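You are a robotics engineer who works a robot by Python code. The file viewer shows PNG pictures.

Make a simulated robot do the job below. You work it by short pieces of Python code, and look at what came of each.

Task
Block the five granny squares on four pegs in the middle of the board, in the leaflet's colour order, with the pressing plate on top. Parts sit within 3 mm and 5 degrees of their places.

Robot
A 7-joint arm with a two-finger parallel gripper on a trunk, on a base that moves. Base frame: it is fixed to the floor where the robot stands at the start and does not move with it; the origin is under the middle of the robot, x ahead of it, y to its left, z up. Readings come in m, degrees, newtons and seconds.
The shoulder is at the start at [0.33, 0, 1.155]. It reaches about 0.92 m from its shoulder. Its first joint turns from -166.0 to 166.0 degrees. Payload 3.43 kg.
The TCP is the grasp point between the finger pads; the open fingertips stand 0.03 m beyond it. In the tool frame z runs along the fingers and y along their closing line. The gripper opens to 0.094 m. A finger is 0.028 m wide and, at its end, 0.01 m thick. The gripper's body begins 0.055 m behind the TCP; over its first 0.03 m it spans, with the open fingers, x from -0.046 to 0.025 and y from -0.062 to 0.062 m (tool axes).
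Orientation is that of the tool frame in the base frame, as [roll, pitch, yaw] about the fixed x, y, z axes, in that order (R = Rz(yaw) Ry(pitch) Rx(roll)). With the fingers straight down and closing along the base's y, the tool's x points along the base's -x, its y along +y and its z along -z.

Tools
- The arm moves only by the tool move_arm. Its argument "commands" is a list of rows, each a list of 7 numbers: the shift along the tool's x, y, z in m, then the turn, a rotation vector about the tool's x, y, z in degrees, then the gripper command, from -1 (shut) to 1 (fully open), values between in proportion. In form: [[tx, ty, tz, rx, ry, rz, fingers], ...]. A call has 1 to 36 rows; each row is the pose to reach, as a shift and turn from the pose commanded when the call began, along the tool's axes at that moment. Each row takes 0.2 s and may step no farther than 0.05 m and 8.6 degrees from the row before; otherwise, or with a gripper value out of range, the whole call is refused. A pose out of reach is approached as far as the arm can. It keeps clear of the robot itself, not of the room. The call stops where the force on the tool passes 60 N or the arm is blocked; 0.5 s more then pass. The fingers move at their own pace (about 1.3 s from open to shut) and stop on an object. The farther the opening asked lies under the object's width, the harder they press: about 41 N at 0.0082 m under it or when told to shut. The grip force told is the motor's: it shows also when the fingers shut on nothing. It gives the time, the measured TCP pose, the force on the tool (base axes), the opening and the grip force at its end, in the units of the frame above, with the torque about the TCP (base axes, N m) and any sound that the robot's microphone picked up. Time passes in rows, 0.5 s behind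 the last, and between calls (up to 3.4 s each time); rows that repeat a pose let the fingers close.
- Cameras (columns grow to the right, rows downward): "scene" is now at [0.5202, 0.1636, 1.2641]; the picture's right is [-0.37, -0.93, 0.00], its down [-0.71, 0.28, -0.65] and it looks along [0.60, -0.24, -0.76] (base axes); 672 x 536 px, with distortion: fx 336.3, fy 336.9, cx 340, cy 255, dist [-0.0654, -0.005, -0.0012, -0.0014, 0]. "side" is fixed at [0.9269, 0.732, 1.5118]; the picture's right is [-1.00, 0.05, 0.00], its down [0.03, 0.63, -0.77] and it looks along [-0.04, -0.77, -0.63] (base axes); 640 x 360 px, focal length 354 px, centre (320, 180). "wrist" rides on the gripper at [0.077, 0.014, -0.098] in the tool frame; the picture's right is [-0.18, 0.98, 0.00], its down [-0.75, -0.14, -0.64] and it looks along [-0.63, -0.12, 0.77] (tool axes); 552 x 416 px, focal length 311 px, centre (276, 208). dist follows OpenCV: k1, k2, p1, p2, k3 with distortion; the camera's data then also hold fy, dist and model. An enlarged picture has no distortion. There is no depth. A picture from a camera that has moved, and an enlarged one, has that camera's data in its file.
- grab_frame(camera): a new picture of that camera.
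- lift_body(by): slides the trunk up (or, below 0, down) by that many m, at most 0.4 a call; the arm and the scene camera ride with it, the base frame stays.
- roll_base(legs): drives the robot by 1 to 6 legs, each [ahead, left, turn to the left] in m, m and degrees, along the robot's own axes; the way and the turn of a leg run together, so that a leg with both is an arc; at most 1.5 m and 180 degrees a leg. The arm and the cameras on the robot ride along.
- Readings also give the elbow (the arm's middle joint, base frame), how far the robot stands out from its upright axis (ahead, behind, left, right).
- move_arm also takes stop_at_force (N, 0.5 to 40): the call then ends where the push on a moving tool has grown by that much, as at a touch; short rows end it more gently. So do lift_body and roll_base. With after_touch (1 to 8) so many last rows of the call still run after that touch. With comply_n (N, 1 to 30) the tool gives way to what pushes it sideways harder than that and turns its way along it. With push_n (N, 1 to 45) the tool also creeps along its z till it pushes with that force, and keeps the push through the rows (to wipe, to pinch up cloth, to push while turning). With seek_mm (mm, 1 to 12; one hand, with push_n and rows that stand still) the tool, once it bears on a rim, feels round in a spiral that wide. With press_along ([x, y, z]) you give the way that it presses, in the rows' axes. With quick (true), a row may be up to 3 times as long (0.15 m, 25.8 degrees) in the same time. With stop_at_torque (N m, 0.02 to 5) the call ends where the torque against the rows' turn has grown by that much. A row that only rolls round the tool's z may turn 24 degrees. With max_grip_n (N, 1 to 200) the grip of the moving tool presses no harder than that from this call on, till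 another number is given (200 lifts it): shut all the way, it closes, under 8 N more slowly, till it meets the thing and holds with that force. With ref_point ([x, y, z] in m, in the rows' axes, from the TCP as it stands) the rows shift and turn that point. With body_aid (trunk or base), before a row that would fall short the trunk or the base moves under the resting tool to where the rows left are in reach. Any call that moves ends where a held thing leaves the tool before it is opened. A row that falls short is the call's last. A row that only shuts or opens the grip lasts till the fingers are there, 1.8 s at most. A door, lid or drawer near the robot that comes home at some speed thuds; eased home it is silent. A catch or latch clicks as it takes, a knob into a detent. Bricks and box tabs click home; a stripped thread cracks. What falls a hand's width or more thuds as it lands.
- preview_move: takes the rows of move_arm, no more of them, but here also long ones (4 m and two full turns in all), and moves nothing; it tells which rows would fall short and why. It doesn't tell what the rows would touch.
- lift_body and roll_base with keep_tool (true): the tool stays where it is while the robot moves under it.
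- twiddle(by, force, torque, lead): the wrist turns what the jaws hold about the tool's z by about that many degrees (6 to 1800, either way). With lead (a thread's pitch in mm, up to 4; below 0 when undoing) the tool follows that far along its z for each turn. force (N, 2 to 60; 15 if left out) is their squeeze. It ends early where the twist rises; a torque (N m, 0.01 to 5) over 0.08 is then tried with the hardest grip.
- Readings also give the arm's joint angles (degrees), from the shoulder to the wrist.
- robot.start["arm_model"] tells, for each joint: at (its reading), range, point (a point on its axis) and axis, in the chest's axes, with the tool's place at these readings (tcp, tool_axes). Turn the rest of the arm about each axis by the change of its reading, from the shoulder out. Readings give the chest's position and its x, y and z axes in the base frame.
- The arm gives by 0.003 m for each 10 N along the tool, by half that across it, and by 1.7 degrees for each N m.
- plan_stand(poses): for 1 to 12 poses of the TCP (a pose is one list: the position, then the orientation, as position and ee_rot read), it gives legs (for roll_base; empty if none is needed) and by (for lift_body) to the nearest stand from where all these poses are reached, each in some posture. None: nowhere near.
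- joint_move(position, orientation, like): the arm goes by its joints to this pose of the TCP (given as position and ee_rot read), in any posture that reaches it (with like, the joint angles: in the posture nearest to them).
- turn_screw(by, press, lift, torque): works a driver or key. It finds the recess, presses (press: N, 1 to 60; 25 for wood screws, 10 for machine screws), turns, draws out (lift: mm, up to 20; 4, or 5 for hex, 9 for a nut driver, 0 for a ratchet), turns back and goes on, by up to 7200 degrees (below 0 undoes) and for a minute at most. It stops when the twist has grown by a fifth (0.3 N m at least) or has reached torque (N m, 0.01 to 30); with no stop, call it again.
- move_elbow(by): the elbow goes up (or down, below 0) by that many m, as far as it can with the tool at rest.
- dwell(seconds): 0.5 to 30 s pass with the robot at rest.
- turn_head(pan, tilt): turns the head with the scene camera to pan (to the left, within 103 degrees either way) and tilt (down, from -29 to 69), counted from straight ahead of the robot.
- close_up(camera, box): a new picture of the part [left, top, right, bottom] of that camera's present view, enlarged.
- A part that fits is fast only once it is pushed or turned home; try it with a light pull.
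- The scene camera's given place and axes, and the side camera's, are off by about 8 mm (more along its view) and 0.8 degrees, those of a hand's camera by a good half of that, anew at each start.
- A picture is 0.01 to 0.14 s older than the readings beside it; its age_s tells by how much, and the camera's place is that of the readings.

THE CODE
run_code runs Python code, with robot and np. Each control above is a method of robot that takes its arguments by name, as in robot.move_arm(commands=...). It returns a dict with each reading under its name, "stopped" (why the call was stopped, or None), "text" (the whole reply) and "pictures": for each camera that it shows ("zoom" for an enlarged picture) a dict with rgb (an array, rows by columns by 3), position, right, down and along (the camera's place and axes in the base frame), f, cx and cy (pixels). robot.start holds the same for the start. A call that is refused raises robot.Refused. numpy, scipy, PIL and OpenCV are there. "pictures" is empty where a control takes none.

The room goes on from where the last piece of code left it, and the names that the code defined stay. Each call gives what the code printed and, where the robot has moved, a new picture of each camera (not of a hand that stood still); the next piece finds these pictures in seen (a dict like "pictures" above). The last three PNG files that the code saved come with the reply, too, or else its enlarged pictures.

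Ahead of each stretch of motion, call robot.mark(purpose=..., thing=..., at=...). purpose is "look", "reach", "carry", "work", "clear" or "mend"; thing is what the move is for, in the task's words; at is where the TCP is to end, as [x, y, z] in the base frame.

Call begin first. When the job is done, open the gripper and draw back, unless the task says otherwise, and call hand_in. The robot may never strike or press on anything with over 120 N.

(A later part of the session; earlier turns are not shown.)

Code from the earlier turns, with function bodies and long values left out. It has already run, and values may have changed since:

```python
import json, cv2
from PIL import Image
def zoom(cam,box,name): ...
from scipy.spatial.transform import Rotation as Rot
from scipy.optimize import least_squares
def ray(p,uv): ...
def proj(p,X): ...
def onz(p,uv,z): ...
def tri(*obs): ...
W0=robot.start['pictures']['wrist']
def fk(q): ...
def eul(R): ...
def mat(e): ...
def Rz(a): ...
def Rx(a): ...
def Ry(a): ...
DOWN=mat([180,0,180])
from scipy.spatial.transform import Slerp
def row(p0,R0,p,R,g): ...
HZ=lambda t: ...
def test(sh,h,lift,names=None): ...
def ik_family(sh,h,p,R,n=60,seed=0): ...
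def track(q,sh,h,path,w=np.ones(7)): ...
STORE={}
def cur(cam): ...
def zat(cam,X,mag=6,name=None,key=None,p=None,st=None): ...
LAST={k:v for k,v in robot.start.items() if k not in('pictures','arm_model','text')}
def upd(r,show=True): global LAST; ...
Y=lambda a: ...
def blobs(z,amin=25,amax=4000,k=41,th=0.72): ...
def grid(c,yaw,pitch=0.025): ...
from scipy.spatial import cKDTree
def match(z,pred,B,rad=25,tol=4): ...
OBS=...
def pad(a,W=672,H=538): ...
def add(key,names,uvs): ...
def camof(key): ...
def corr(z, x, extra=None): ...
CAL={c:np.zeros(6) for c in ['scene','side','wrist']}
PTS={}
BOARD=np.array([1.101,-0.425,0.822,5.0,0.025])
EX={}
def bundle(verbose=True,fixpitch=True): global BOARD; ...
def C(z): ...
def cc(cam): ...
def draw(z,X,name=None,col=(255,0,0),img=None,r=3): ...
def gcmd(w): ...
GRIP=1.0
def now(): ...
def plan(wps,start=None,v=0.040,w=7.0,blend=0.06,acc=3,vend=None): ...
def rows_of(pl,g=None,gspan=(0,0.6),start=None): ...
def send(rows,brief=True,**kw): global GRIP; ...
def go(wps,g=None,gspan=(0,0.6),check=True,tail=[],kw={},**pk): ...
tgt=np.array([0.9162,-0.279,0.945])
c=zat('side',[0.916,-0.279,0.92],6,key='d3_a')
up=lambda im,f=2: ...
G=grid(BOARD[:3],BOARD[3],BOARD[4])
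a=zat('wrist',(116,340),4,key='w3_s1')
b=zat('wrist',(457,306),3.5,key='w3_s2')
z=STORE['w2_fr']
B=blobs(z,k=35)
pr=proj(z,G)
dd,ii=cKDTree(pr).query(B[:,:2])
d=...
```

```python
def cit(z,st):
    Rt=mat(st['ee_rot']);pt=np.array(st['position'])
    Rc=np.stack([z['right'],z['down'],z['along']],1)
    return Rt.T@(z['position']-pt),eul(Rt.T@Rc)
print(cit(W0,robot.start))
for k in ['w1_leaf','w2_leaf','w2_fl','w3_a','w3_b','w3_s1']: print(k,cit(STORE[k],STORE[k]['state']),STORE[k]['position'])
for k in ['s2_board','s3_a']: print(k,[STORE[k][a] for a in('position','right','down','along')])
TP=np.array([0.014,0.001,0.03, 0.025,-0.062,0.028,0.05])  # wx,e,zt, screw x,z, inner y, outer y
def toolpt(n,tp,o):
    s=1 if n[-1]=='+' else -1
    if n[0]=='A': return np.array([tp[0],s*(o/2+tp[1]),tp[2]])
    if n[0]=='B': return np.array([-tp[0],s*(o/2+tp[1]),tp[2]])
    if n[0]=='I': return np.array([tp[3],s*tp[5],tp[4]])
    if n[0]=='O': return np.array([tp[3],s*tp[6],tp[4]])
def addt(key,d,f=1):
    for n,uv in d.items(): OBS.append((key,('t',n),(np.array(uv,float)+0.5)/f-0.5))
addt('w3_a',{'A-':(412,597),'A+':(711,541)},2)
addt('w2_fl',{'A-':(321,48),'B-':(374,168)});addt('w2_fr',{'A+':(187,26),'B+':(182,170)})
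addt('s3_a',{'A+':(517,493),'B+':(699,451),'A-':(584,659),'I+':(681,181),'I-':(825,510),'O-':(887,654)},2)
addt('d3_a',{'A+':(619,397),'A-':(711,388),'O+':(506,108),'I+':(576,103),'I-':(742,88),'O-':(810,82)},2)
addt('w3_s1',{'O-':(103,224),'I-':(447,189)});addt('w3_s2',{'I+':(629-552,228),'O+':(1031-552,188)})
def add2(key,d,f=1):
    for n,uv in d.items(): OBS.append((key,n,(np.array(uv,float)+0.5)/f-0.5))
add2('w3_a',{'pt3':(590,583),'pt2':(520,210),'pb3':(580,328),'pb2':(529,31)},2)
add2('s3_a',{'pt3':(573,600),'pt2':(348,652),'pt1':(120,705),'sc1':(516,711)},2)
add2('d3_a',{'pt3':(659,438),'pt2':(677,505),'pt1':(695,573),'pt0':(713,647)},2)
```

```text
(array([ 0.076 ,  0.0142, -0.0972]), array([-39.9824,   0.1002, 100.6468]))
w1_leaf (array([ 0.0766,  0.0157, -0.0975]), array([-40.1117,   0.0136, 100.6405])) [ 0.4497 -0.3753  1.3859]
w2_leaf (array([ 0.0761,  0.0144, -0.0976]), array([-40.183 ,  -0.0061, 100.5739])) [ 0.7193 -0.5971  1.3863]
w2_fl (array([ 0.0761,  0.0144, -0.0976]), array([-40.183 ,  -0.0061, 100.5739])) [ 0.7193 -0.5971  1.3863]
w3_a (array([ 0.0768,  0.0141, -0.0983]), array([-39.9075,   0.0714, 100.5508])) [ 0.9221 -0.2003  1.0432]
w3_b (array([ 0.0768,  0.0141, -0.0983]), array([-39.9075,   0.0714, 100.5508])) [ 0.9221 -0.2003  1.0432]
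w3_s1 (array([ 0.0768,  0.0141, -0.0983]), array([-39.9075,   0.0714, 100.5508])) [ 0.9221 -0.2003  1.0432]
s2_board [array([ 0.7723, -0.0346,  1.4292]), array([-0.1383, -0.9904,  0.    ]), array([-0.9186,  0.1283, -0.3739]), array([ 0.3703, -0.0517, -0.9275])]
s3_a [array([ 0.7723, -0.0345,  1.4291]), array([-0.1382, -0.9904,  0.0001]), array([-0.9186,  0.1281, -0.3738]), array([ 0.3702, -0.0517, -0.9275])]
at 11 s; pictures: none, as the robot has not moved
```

```python
MP=np.array([0.0767,0.0143,-0.0978]);MR=mat([-40.02,0.04,100.6])
def toolpose(w):
    Rc=np.stack([w['right'],w['down'],w['along']],1);U,_,Vt=np.linalg.svd(Rc);Rc=U@Vt
    Rt=Rc@MR.T;return np.array(w['position'])-Rt@MP,Rt
TOOL={}
def sid(key): return key.split('_')[0][1:]
TOOL['2']=toolpose(STORE['w2_fl']);TOOL['3']=toolpose(STORE['w3_a'])
def bundle(verbose=True,showpts=True):
    global BOARD,TP
    groups=sorted({k.split('_')[0] for k,_,_ in OBS if camof(k)!='side'})
    names=sorted({n for _,n,_ in OBS if isinstance(n,str)})
    for n in names:
        if n not in PTS: PTS[n]=tri(*[(C(STORE[k]),uv) for k,m,uv in OBS if m==n])[0]
    x0=np.r_[CAL['scene'],CAL['side'],CAL['wrist'],BOARD,TP,np.concatenate([EX.get(g,np.zeros(6)) for g in groups]),np.concatenate([PTS[n] for n in names])]
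    keys=sorted({k for k,_,_ in OBS});by={k:[(n,uv) for kk,n,uv in OBS if kk==k] for k in keys}
    def unpack(x):
        cal=dict(scene=x[:6],side=x[6:12],wrist=x[12:18]);b=x[18:23];tp=x[23:30]
        ex={g:x[30+6*i:36+6*i] for i,g in enumerate(groups)};o=30+6*len(groups)
        return cal,b,tp,ex,{n:x[o+3*i:o+3*i+3] for i,n in enumerate(names)}
    def res(x,det=False):
        cal,b,tp,ex,P=unpack(x);G=grid(b[:3],b[3],b[4]);out=[];d={}
        for k in keys:
            z=corr(STORE[k],cal[camof(k)],ex.get(k.split('_')[0]))
            X=[];wt=[]
            for n,_ in by[k]:
                if isinstance(n,str): X.append(P[n]);wt.append(1.0)
                elif n[0]=='g': X.append(G[n[1]]);wt.append(0.5)
                else:
                    p,R=TOOL[sid(k)];e=ex.get('w'+sid(k),np.zeros(6))
                    X.append(p+e[:3]+Rot.from_rotvec(e[3:]).as_matrix()@R@toolpt(n[1],tp,STORE[k]['state']['opening']));wt.append(1.5)
            e=proj(z,np.array(X))-np.array([uv for _,uv in by[k]]);d[k]=e;out.append((e/np.array(wt)[:,None]).ravel())
        if det: return d
        for c,s in [('scene',1),('side',1),('wrist',0.6)]:
            out.append(cal[c]/(s*np.array([.005,.005,.008,.009,.009,.009])))
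        for g in groups: out.append(ex[g]/np.array([.0002,.0002,.0002,.0005,.0005,.0005]))
        out.append([(b[4]-0.025)/0.00002,(tp[2]-0.03)/0.002,(tp[0]-0.014)/0.002])
        return np.concatenate(out)
    s=least_squares(res,x0,x_scale='jac',loss='soft_l1',f_scale=2)
    cal,b,TP,ex,P=unpack(s.x);CAL.update(cal);BOARD=b;EX.update(ex);PTS.update(P)
    cov=np.linalg.inv(s.jac.T@s.jac);sd=np.sqrt(np.diag(cov))
    if verbose:
        for i,c in enumerate(['scene','side','wrist']): print(c,np.round(CAL[c][:3]*1000,1),np.round(np.degrees(CAL[c][3:]),2),'sd',np.round(sd[6*i:6*i+3]*1000,1),np.round(np.degrees(sd[6*i+3:6*i+6]),2))
        print('board',b,'sd',sd[18:23]);print('tp',TP)
        print({k:round(float(np.sqrt((e**2).mean())),2) for k,e in res(s.x,True).items()})
        print({g:(np.round(ex[g][:3]*1000,1).tolist(),np.round(np.degrees(ex[g][3:]),2).tolist()) for g in groups})
        if showpts:
            for n in names: print(n,P[n])
bundle()
print(TOOL['3'][0],eul(TOOL['3'][1]))
```

```text
scene [ 0.9  0.2 -1.3] [ 0.22  0.14 -0.77] sd [0.6 0.7 1.3] [0.04 0.04 0.05]
side [-0.2  4.2 -6.5] [ 0.04 -0.28  0.63] sd [1.4 1.3 1.7] [0.06 0.06 0.06]
wrist [-3.3 -0.2  5.2] [ 0.18 -0.67  0.16] sd [0.1 0.7 0.9] [0.04 0.05 0.05]
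board [ 1.1081 -0.4264  0.8243  5.4705  0.025 ] sd [0.0003 0.0004 0.0011 0.0583 0.    ]
tp [ 0.0136  0.0008  0.029   0.0246 -0.0648  0.0216  0.0393]
{'d0_board': 0.11, 'd0_pegs': 0.61, 'd0_plate': 0.2, 'd3_a': 0.47, 's0_board': 0.09, 's0_pegs': 0.61, 's0_plate': 0.12, 's1_board': 0.08, 's1_pegs': 0.54, 's1_plate': 0.18, 's2_board': 0.09, 's2_pegs': 0.5, 's2_plate': 0.22, 's3_a': 0.48, 'w2_fl': 1.48, 'w2_fr': 0.59, 'w3_a': 0.67, 'w3_b': 0.12, 'w3_s1': 0.53, 'w3_s2': 0.29}
{'s0': ([-0.1, -0.1, 0.1], [0.01, 0.01, -0.0]), 's1': ([0.1, -0.0, 0.0], [0.0, -0.0, -0.01]), 's2': ([0.0, 0.1, -0.1], [-0.01, -0.01, 0.01]), 's3': ([-0.0, 0.0, -0.0], [0.0, 0.0, -0.0]), 'w2': ([-0.1, 0.2, 0.0], [0.03, 0.02, 0.02]), 'w3': ([0.1, -0.2, -0.0], [-0.02, 0.02, -0.02])}
pb0 [ 0.9058 -0.1724  0.8222]
pb1 [ 0.9095 -0.2073  0.8223]
pb2 [ 0.9131 -0.2416  0.8226]
pb3 [ 0.9169 -0.2765  0.8226]
ph0 [0.8276 0.3363 0.8087]
ph1 [0.8028 0.2656 0.8086]
ph2 [0.7319 0.2905 0.8087]
ph3 [0.7568 0.3613 0.8087]
pt0 [ 0.9059 -0.1724  0.8935]
pt1 [ 0.9095 -0.207   0.8942]
pt2 [ 0.9132 -0.242   0.8938]
pt3 [ 0.9168 -0.2768  0.8939]
sc0 [ 0.904  -0.1547  0.8225]
sc1 [ 0.9188 -0.2941  0.8227]
[ 0.916  -0.2778  0.9451] [-179.9516   -0.2049   96.1492]
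at 11 s; pictures: none, as the robot has not moved
```

```python
sd_=cc('side');sc=cc('scene')
def chest(): return np.array(LAST['chest position'])
_,_,pts,axs=fk(LAST['joint angles']);pts=pts+chest()
wc=pts[5];a6=axs[5]
X=np.array([wc+a6*t for t in (0.05,0,-0.0645,-0.09,-0.11)])
print(X)
a=zat('scene',(520,180),2.5);b=zat('side',(235,70),3);c=zat('scene',(470,150),6)
Image.fromarray(draw(C(a),X)).save('z1.png');Image.fromarray(up(b['rgb'])).save('z2.png');Image.fromarray(STORE['d0_board']['rgb']).save('z3.png')
print([onz(C(sd_),uv,0) for uv in [(385,160),(558,142)]])
print([onz(C(sd_),uv,0.803) for uv in [(207,340),(221,180),(228,100)]])
```

```text
[[ 0.8708 -0.295   1.1506]
 [ 0.9182 -0.279   1.1506]
 [ 0.9793 -0.2583  1.1506]
 [ 1.0034 -0.2502  1.1506]
 [ 1.0224 -0.2438  1.1506]]
[array([ 0.3636, -1.3121,  0.    ]), array([-1.0039, -1.4527,  0.    ])]
[array([1.148 , 0.3723, 0.803 ]), array([ 1.2044, -0.1518,  0.803 ]), array([ 1.2652, -0.7171,  0.803 ])]
at 11 s; pictures: z1.png, z2.png, z3.png
```

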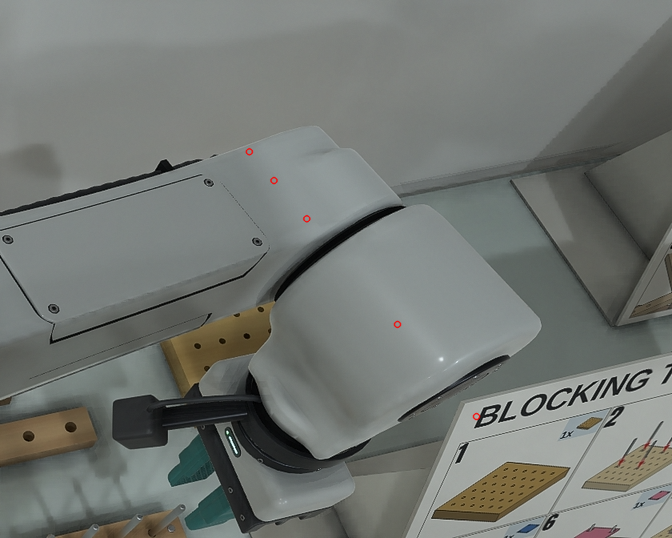

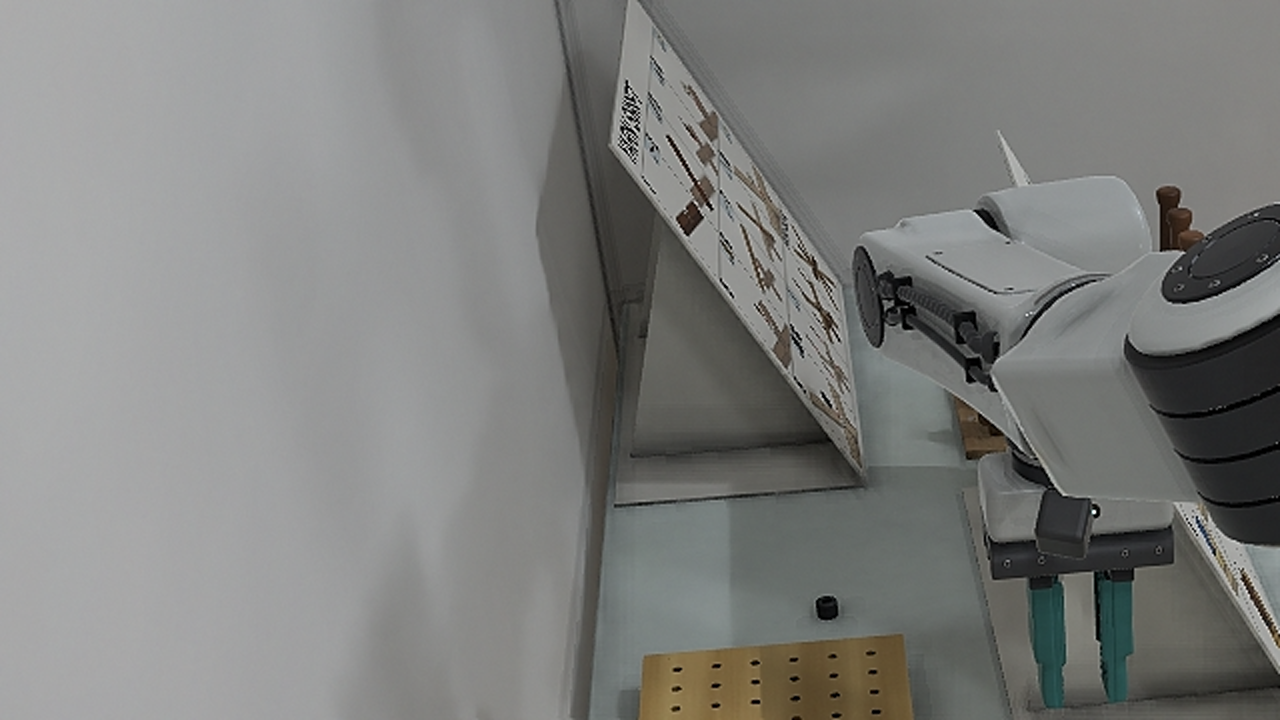

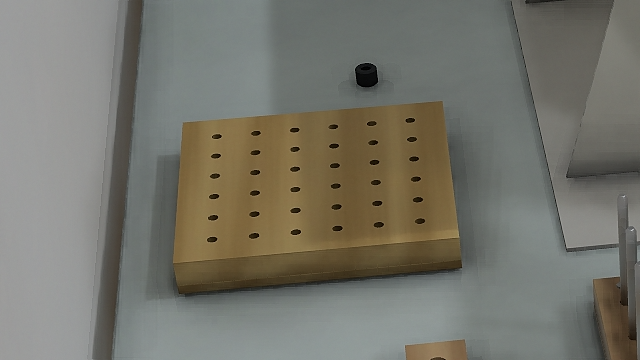

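```python
zb=C(STORE['d0_board'])
print('skirting foot',[onz(zb,uv,0) for uv in [(124,30),(104,250)]])
print('table edge',[onz(zb,uv,0.803) for uv in [(141,30),(121,250)]])
A_=np.array([0.3636,-1.3121]);B_=np.array([-1.0039,-1.4527]);nrm=np.array([-(B_-A_)[1],(B_-A_)[0],0]);nrm/=np.linalg.norm(nrm)
for uv in [(285,30),(305,160)]:
    o,d=ray(C(b),uv);t=((np.r_[A_,0]-o)@nrm)/(d@nrm);print('corner',o+t*d)
SH=chest()
G=grid(BOARD[:3],BOARD[3],BOARD[4]);HOLE={n:G[6*i+j] for n,(i,j) in dict(fr=(4,1),fl=(4,4),nr=(1,1),nl=(1,4)).items()}
print(HOLE)
q=LAST['joint angles']
for n in ['fr','fl','nr','nl']:
    q=track(q,SH,0,[(HOLE[n]+[0,0,0.07],Y(-84))])
    _,_,pts,axs=fk(q);print('   forearm end',pts[5]+SH-axs[5]*0.105,'wrist',pts[5]+SH,'cap',pts[5]+SH+axs[5]*0.05)
```

```text
skirting foot [array([ 1.6565, -2.2862,  0.    ]), array([ 1.587 , -1.6562,  0.    ])]
table edge [array([ 1.2571, -0.679 ,  0.803 ]), array([ 1.2264, -0.3836,  0.803 ])]
corner [ 1.3262 -1.2131  1.0078]
corner [ 1.3308 -1.2127  0.7811]
{'fr': array([ 1.149 , -0.4602,  0.8243]), 'fl': array([ 1.1419, -0.3854,  0.8243]), 'nr': array([ 1.0743, -0.4673,  0.8243]), 'nl': array([ 1.0671, -0.3926,  0.8243])}
[ 1.149 -0.46   0.894] q [ -6.  68.  92.  48. -75. -74.  39.] elbow [ 0.95 -0.22  1.2 ] err 0.0
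   forearm end [ 1.2227 -0.3853  1.0993] wrist [ 1.1491 -0.4601  1.0993] cap [ 1.114  -0.4957  1.0993]
[ 1.142 -0.385  0.894] q [-19.  68.  96.  59. -73. -74.  40.] elbow [ 0.94 -0.15  1.2 ] err 0.0
   forearm end [ 1.2151 -0.3101  1.0993] wrist [ 1.1419 -0.3854  1.0993] cap [ 1.107  -0.4212  1.0993]
[ 1.074 -0.467  0.894] q [-13.  67.  97.  69. -70. -76.  24.] elbow [ 0.94 -0.18  1.19] err 0.0
   forearm end [ 1.1649 -0.4141  1.0993] wrist [ 1.0743 -0.4672  1.0993] cap [ 1.0312 -0.4925  1.0993]
[ 1.067 -0.393  0.894] q [-25.  67. 101.  78. -69. -76.  26.] elbow [ 0.92 -0.11  1.19] err 0.0
   forearm end [ 1.156  -0.3366  1.0993] wrist [ 1.0672 -0.3926  1.0993] cap [ 1.0248 -0.4192  1.0993]
at 11 s; pictures: none, as the robot has not moved
```

```python
o,d=ray(C(b),(434,148.5));
A=np.stack([d,-a6],1);t=np.linalg.lstsq(A,wc-o,rcond=None)[0];print('outer cap at',t[1])
WN=np.array([np.cos(np.radians(5.95)),np.sin(np.radians(5.95)),0]);WP=np.array([1.243,-0.385,0])
def PEGR(yaw,lean): return Rz(yaw)@Ry(-lean)@DOWN
def wallgap(q,SH):
    p,R,pts,axs=fk(q);w=pts[5]+SH;a=axs[5]
    out=[]
    for t,r in [(-0.10,0.04),(-0.05,0.055),(0.05,0.055)]:
        c=w+a*t;out.append((WP-c)@WN-r*np.sqrt(1-(a@WN)**2))
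    box=np.array([p+SH+R@np.array([x,y,z]) for x in(-.046,.03) for y in(-.065,.065) for z in (-.055,-.13)])
    out.append(((WP-box)@WN).min())
    return np.round(out,3)
print(PEGR(-84,15)[:,2])
for lean in (0,15,20):
    q0=track(LAST['joint angles'],SH,0,[([0.917,-0.277,0.89],PEGR(-84,lean))])
    for n in ['fr','fl']:
        q=track(q0,SH,0,[(HOLE[n]+[0,0,0.065],PEGR(-20,lean))]);print('   ',lean,n,wallgap(q,SH))
```

```text
outer cap at -0.09737880432875112
[ 0.0271 -0.2574 -0.9659]
[ 0.917 -0.277  0.89 ] q [-52.  69. 117. 113. -60. -76.  15.] elbow [0.84 0.03 1.19] err 0.0
[ 1.149 -0.46   0.889] q [ -6.  63.  82.  48. -65. -78. -23.] elbow [ 0.94 -0.22  1.18] err 0.0
    0 fr [-0.     0.027  0.103  0.031]
[ 1.142 -0.385  0.889] q [-19.  62.  87.  59. -64. -79. -22.] elbow [ 0.93 -0.15  1.17] err 0.0
    0 fl [-0.001  0.027  0.101  0.031]
[ 0.917 -0.277  0.89 ] q [-64.  67. 118. 113. -64. -62.  27.] elbow [0.78 0.06 1.18] err 0.0
[ 1.149 -0.46   0.889] q [-15.  57.  81.  66. -49. -72. -32.] elbow [ 0.92 -0.17  1.15] err 0.0
    15 fr [0.044 0.077 0.16  0.046]
[ 1.142 -0.385  0.889] q [-28.  57.  86.  75. -50. -72. -29.] elbow [ 0.89 -0.11  1.14] err 0.0
    15 fl [0.044 0.075 0.155 0.045]
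[ 0.917 -0.277  0.89 ] q [-67.  66. 119. 112. -67. -58.  33.] elbow [0.76 0.07 1.17] err 0.0
[ 1.149 -0.46   0.889] q [-18.  55.  80.  71. -43. -70. -33.] elbow [ 0.9  -0.16  1.13] err 0.0
    20 fr [0.059 0.092 0.175 0.051]
[ 1.142 -0.385  0.889] q [-31.  54.  85.  79. -44. -70. -29.] elbow [ 0.88 -0.1   1.13] err 0.0
    20 fl [0.06  0.091 0.17  0.05 ]
at 11 s; pictures: none, as the robot has not moved
```

```python
def now(): return toolpose(cur('wrist'))
def peg_grasp(n,yaw,lean=15):
    R=PEGR(yaw,lean);ax=(PTS['pt%d'%n]*2+PTS['pb%d'%n])/3
    c=np.array([ax[0],ax[1],0.879])
    return c-R@np.array([0,0,0.01]),R
pg,Rg=peg_grasp(3,-84)
robot.mark(purpose='reach',thing='peg',at=pg.tolist())
r=go([(pg,Rg)],v=0.02,w=4)
p,R=now();print(p-pg,np.degrees(Rot.from_matrix(R@Rg.T).as_rotvec()))
a=zat('wrist',(285,150),2.5,key='w4_a');TOOL['4']=toolpose(a)
draw(C(a),np.array([PTS[k] for k in('pt3','pb3','pt2','pb2')]),'z1.png')
```

```text
7 rows; {'t': 13.0, 'position': [0.9182, -0.2762, 0.8897], 'ee_rot': [179.7, 15.0, 95.9], 'ft_force': [0.6, 0.3, 0.0], 'torque': [0.03, -0.04, -0.01], 'opening': 0.0236, 'finger_force': 0.0, 'elbow': [0.7736, 0.0626, 1.1791], 'joint angles': [-64.1, 66.6, 117.9, 112.7, -63.5, -62.3, 27.8]} stopped: None
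   ["joints allow a turn about the tool's z of: [170.0, -250.0]"]
[ 0.0009 -0.0011  0.0011] [ 0.0703 -0.3153 -0.0678]
at 13 s; pictures: scene, wrist, side, z1.png
```

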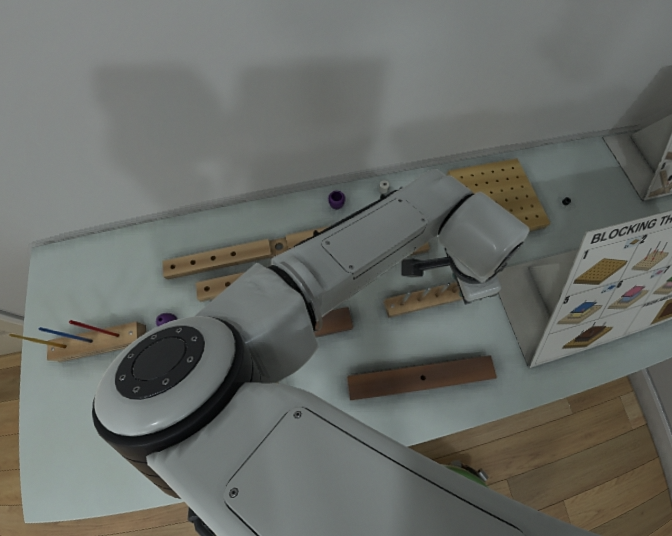

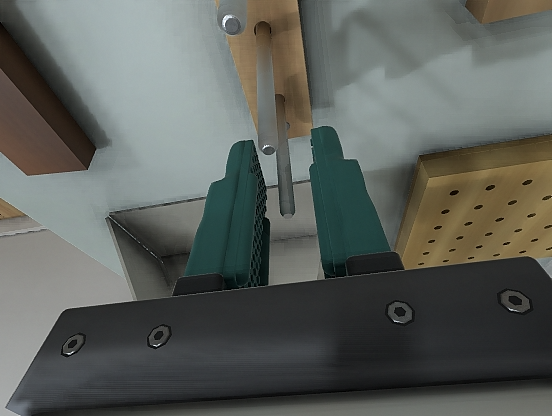

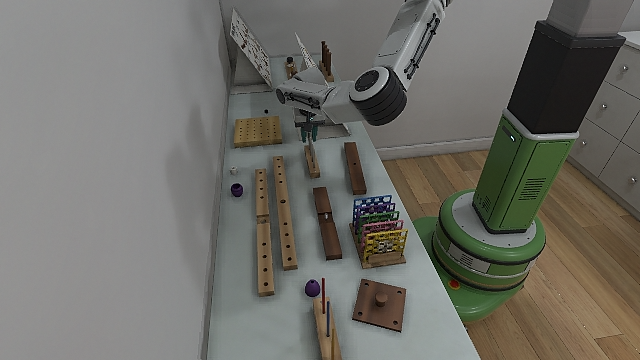

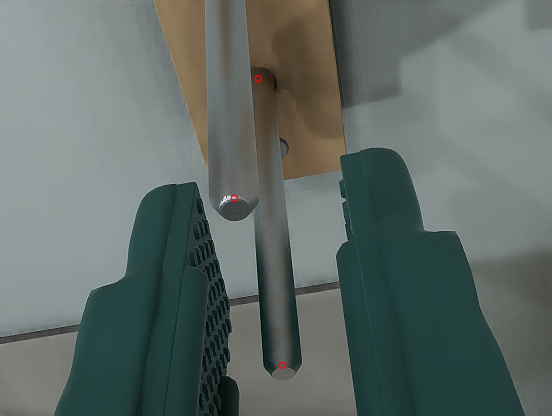

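```python
add2('w4_a',{'pt3':(284,373),'pt2':(235,210)})
def addgrid(key,k=35,tol=6):
    z=STORE[key];B=blobs(z,k=k);G=grid(BOARD[:3],BOARD[3],BOARD[4]);pr=proj(C(z),G)
    if len(B)==0: return
    dd,ii=cKDTree(pr).query(B[:,:2]);ok=dd<tol
    print(key,ok.sum(),'holes, mean offset',(B[ok,:2]-pr[ii[ok]]).mean(0))
    for bb,i in zip(B[ok],ii[ok]): OBS.append((key,('g',int(i)),bb[:2]))
zat('wrist',(480,210),3.5,key='w4_b');addgrid('w4_b',45,10)
bundle()
p,R=now()
pg,Rg=peg_grasp(3,-84);print(p-pg)
t=p.copy();t[0]=pg[0]-0.105*(p[1]-pg[1])
r0=row(p,R,t,Rg,GRIP)
r=send([r0,r0[:6]+[-1],r0[:6]+[-1]])
```

```text
w4_b 24 holes, mean offset [0.5946 3.7416]
scene [ 1.  -0.5 -2.5] [ 0.21  0.13 -0.78] sd [0.7 0.6 1.2] [0.03 0.04 0.05]
side [-0.3  3.6 -7.4] [ 0.06 -0.27  0.62] sd [1.3 1.3 1.7] [0.06 0.06 0.06]
wrist [-3.3  0.   4.5] [ 0.13 -0.66  0.15] sd [0.1 0.7 0.8] [0.03 0.04 0.04]
board [ 1.1081 -0.4264  0.8255  5.4826  0.025 ] sd [0.0003 0.0004 0.001  0.0546 0.    ]
tp [ 0.0137  0.0008  0.0285  0.0248 -0.0656  0.0216  0.0393]
{'d0_board': 0.11, 'd0_pegs': 0.63, 'd0_plate': 0.21, 'd3_a': 0.43, 's0_board': 0.09, 's0_pegs': 0.65, 's0_plate': 0.11, 's1_board': 0.08, 's1_pegs': 0.6, 's1_plate': 0.17, 's2_board': 0.08, 's2_pegs': 0.52, 's2_plate': 0.2, 's3_a': 0.64, 'w2_fl': 1.36, 'w2_fr': 0.57, 'w3_a': 0.62, 'w3_b': 0.13, 'w3_s1': 0.57, 'w3_s2': 0.4, 'w4_a': 0.68, 'w4_b': 0.12}
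{'s0': ([-0.1, -0.1, 0.1], [0.0, 0.0, 0.0]), 's1': ([0.1, -0.0, 0.1], [0.0, -0.01, -0.0]), 's2': ([-0.0, 0.1, -0.0], [-0.01, -0.01, 0.01]), 's3': ([-0.1, 0.0, -0.1], [0.0, 0.01, -0.01]), 'w2': ([-0.1, 0.2, 0.0], [0.03, 0.02, 0.02]), 'w3': ([0.2, -0.5, 0.3], [-0.02, 0.01, -0.02]), 'w4': ([-0.0, 0.1, -0.3], [0.0, 0.01, -0.0])}
pb0 [ 0.9058 -0.1725  0.8234]
pb1 [ 0.9095 -0.2074  0.8235]
pb2 [ 0.9132 -0.2417  0.8237]
pb3 [ 0.9169 -0.2766  0.8238]
ph0 [0.8275 0.3364 0.8098]
ph1 [0.8028 0.2656 0.8098]
ph2 [0.7318 0.2905 0.8098]
ph3 [0.7567 0.3614 0.8098]
pt0 [ 0.9059 -0.1725  0.8947]
pt1 [ 0.9095 -0.2071  0.8954]
pt2 [ 0.9131 -0.242   0.8953]
pt3 [ 0.9168 -0.2768  0.8953]
sc0 [ 0.904  -0.1548  0.8237]
sc1 [ 0.9188 -0.2942  0.8239]
[ 0.0009 -0.0011  0.0011]
3 rows; {'t': 14.3, 'position': [0.9166, -0.2744, 0.8892], 'ee_rot': [-179.7, 15.4, 95.9], 'ft_force': [-0.4, -0.5, -0.4], 'torque': [-0.01, 0.03, 0.02], 'opening': 0.0047, 'finger_force': 40.8, 'elbow': [0.7752, 0.0621, 1.1803], 'joint angles': [-64.3, 66.5, 118.0, 112.3, -64.4, -62.1, 28.5]} stopped: None
   ['mean force: [0.29, 0.17, 0.41]', "joints allow a turn about the tool's z of: [170.0, -250.0]"]
at 14 s; pictures: scene, wrist, side, 128_zoom.png
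```

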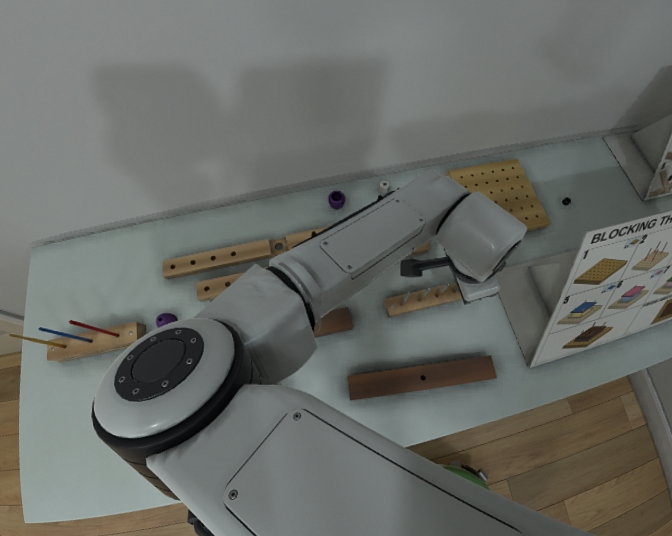

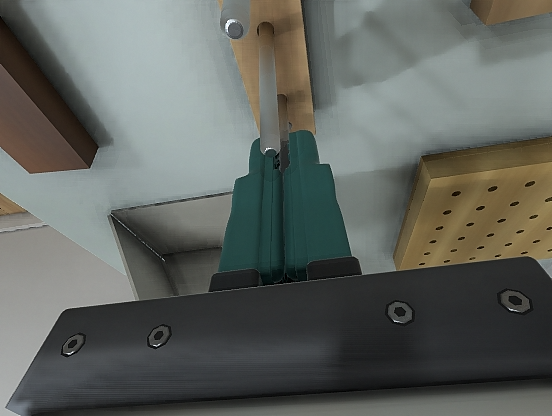

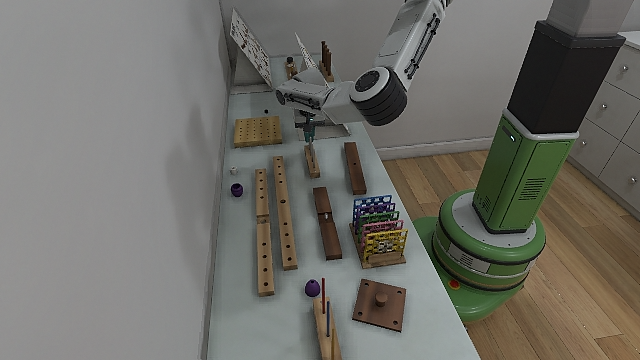

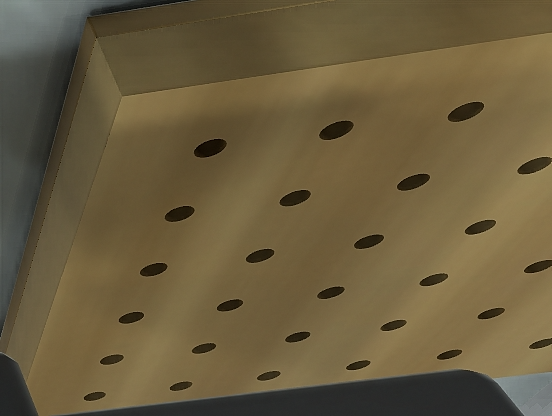

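```python
G=grid(BOARD[:3],BOARD[3],BOARD[4]);HOLE={n:G[6*i+j] for n,(i,j) in dict(fr=(4,1),fl=(4,4),nr=(1,1),nl=(1,4)).items()}
p,R=now();print(p,eul(R))
ZB=0.806
tip_t=R.T@(np.array([0.91685,-0.2767,ZB])-p);ax_t=R.T@np.array([0,0,-1.])
print(tip_t,ax_t)
Rh=Rz(64)@R
hov=HOLE['fr']+[0,0,0.010]-Rh@tip_t
robot.mark(purpose='carry',thing='peg',at=(hov-[0,0,0.028]).tolist())
r=go([(p+[0,0,0.055],R),([1.07,-0.33,p[2]+0.065],Rz(25)@R),(hov+[0,0,0.025],Rh),(hov,Rh)],blend=[0.022,0.08,0.02],v=0.035)
p,R=now();print(p-hov,np.degrees(Rot.from_matrix(R@Rh.T).as_rotvec()))
tip=p+R@tip_t
a=zat('wrist',tip,4,key='w5_a');TOOL['5']=toolpose(a)
b=zat('side',tip,6,key='d5_a');c=zat('scene',tip,6,key='s5_a')
X=np.array([tip,HOLE['fr']])
Image.fromarray(up(draw(C(a),X))).save('z1.png');Image.fromarray(up(draw(C(b),X))).save('z2.png');draw(C(c),X,'z3.png');
```

```text
[ 0.9172 -0.2747  0.8888] [-179.5491   15.273    96.1108]
[0.0199 0.     0.0804] [0.2634 0.0076 0.9647]
16 rows; {'t': 18.0, 'position': [1.1466, -0.459, 0.9188], 'ee_rot': [-179.7, 15.4, 160.0], 'ft_force': [0.1, -0.8, 0.3], 'torque': [0.02, 0.01, 0.03], 'opening': 0.0047, 'finger_force': 40.4, 'elbow': [0.9291, -0.1604, 1.1802], 'joint angles': [-16.9, 63.6, 87.2, 70.0, -55.4, -70.8, -35.9]} stopped: None
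   ["joints allow a turn about the tool's z of: [210.0, -160.0]"]
[-0.0018 -0.0019  0.0024] [ 0.0976 -0.0187 -0.104 ]
at 18 s; pictures: scene, wrist, side, z1.png, z2.png, z3.png
```

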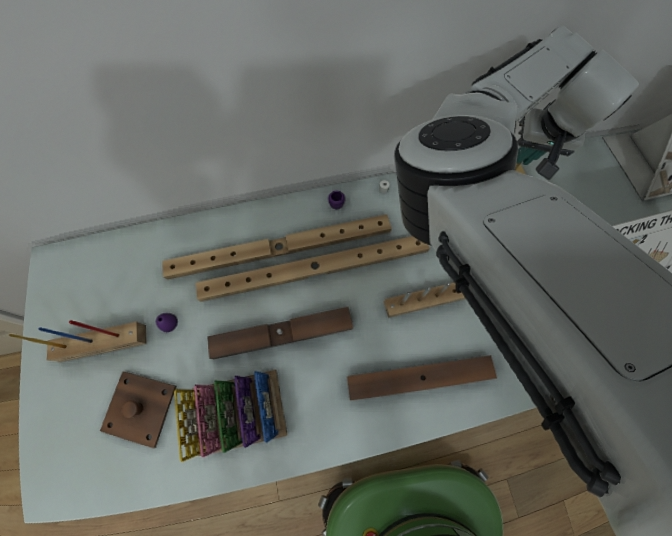

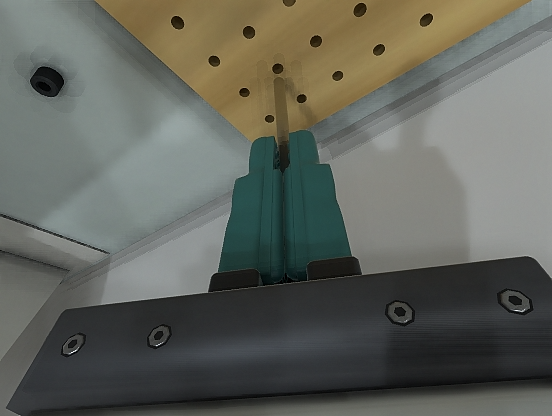

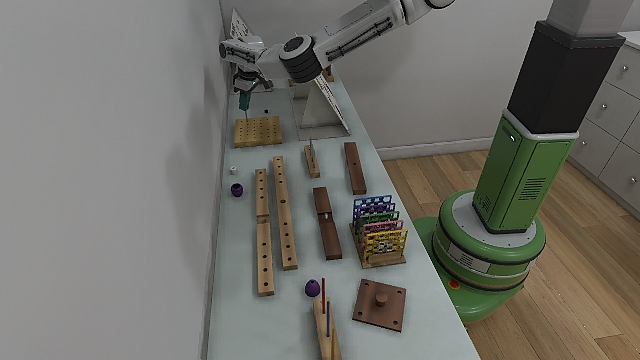

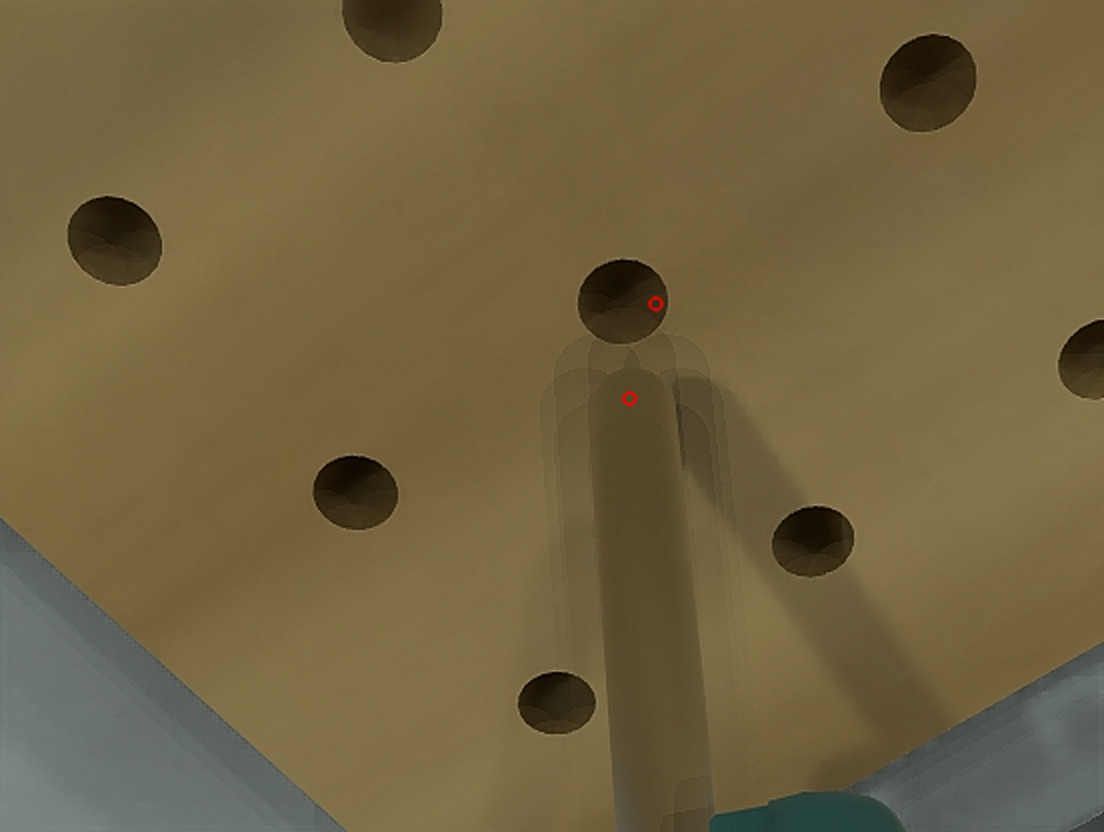

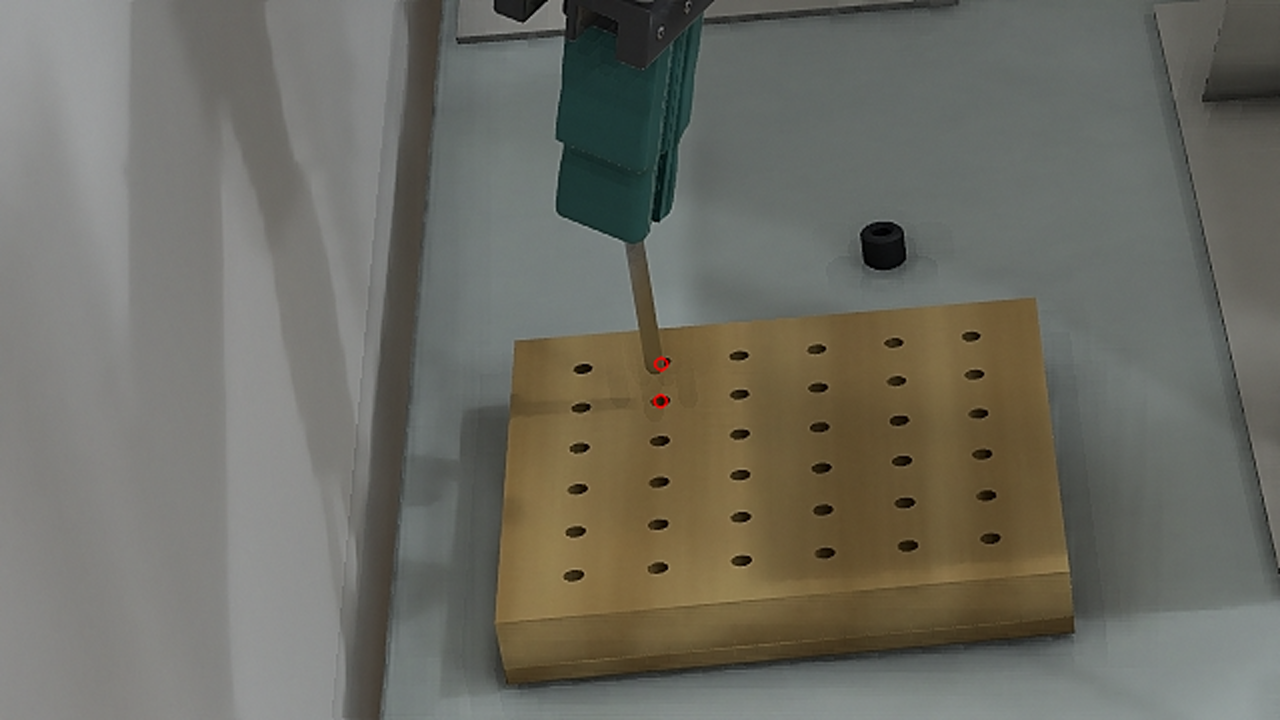

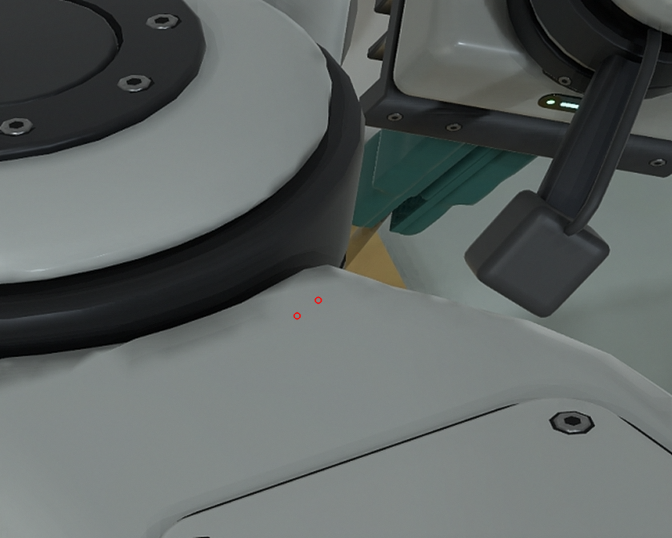

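```python
w=zat('wrist',(300,80),1.7,key='w5_b');addgrid('w5_b',35,14)
def pnp(keys,k=45,tol=25,verbose=True):
    """world offset (6) of the wrist camera that fits the board's holes"""
    G=grid(BOARD[:3],BOARD[3],BOARD[4]);data=[]
    for key in keys:
        z=STORE[key];B=blobs(z,k=k,amax=9000);pr=proj(C(z),G);dd,ii=cKDTree(pr).query(B[:,:2])
        exp=0.007*z['f']/np.linalg.norm(G[ii]-z['position'],axis=1)
        ok=(dd<tol)&(B[:,2]>0.85*exp)&(B[:,2]<1.5*exp)
        data.append((z,G[ii[ok]],B[ok,:2]))
    def res(e): return np.concatenate([(proj(corr(z,CAL['wrist'],e),X)-uv).ravel()/0.3 for z,X,uv in data]+[e/np.array([.003]*3+[.005]*3)])
    s=least_squares(res,np.zeros(6),loss='cauchy',x_scale=0.001) if False else least_squares(res,np.zeros(6),x_scale=0.001)
    s=least_squares(res,s.x,loss='cauchy',x_scale=0.001)
    if verbose: print('pnp n',sum(len(d[1]) for d in data),'mm',np.round(s.x[:3]*1000,2),'deg',np.round(np.degrees(s.x[3:]),2),'med res',np.median(np.abs(s.fun[:-6]))*0.3)
    return s.x
e5=pnp(['w5_b'],35,14)
for k in ['w3_b','w4_b']: pnp([k],45,14)
w=cc('wrist');print(toolpose(w)[0],LAST['position'],w['age_s'])
pfk,Rfk,_,_=fk(LAST['joint angles']);print('fk',pfk+chest())
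b=zat('side',[1.146,-0.46,0.885],6,key='d5_b');Image.fromarray(up(b['rgb'])).save('z2.png')
draw(C(STORE['w5_b']),G,'z1.png');
```

```text
w5_b 12 holes, mean offset [-7.2553 -1.0356]
pnp n 12 mm [ 1.54  1.59 -1.  ] deg [ 0.02 -0.15  0.02] med res 0.0660816514521585
pnp n 23 mm [ 0.51 -0.23  0.57] deg [-0.03  0.08 -0.07] med res 0.04462990472009665
pnp n 24 mm [ 0.19  0.06 -0.42] deg [-0.02  0.05 -0.  ] med res 0.04635504926163492
[ 1.1456 -0.4608  0.9207] [1.1466, -0.459, 0.9188] 0.027
fk [ 1.146  -0.4592  0.9204]
at 18 s; pictures: z2.png, z1.png
```

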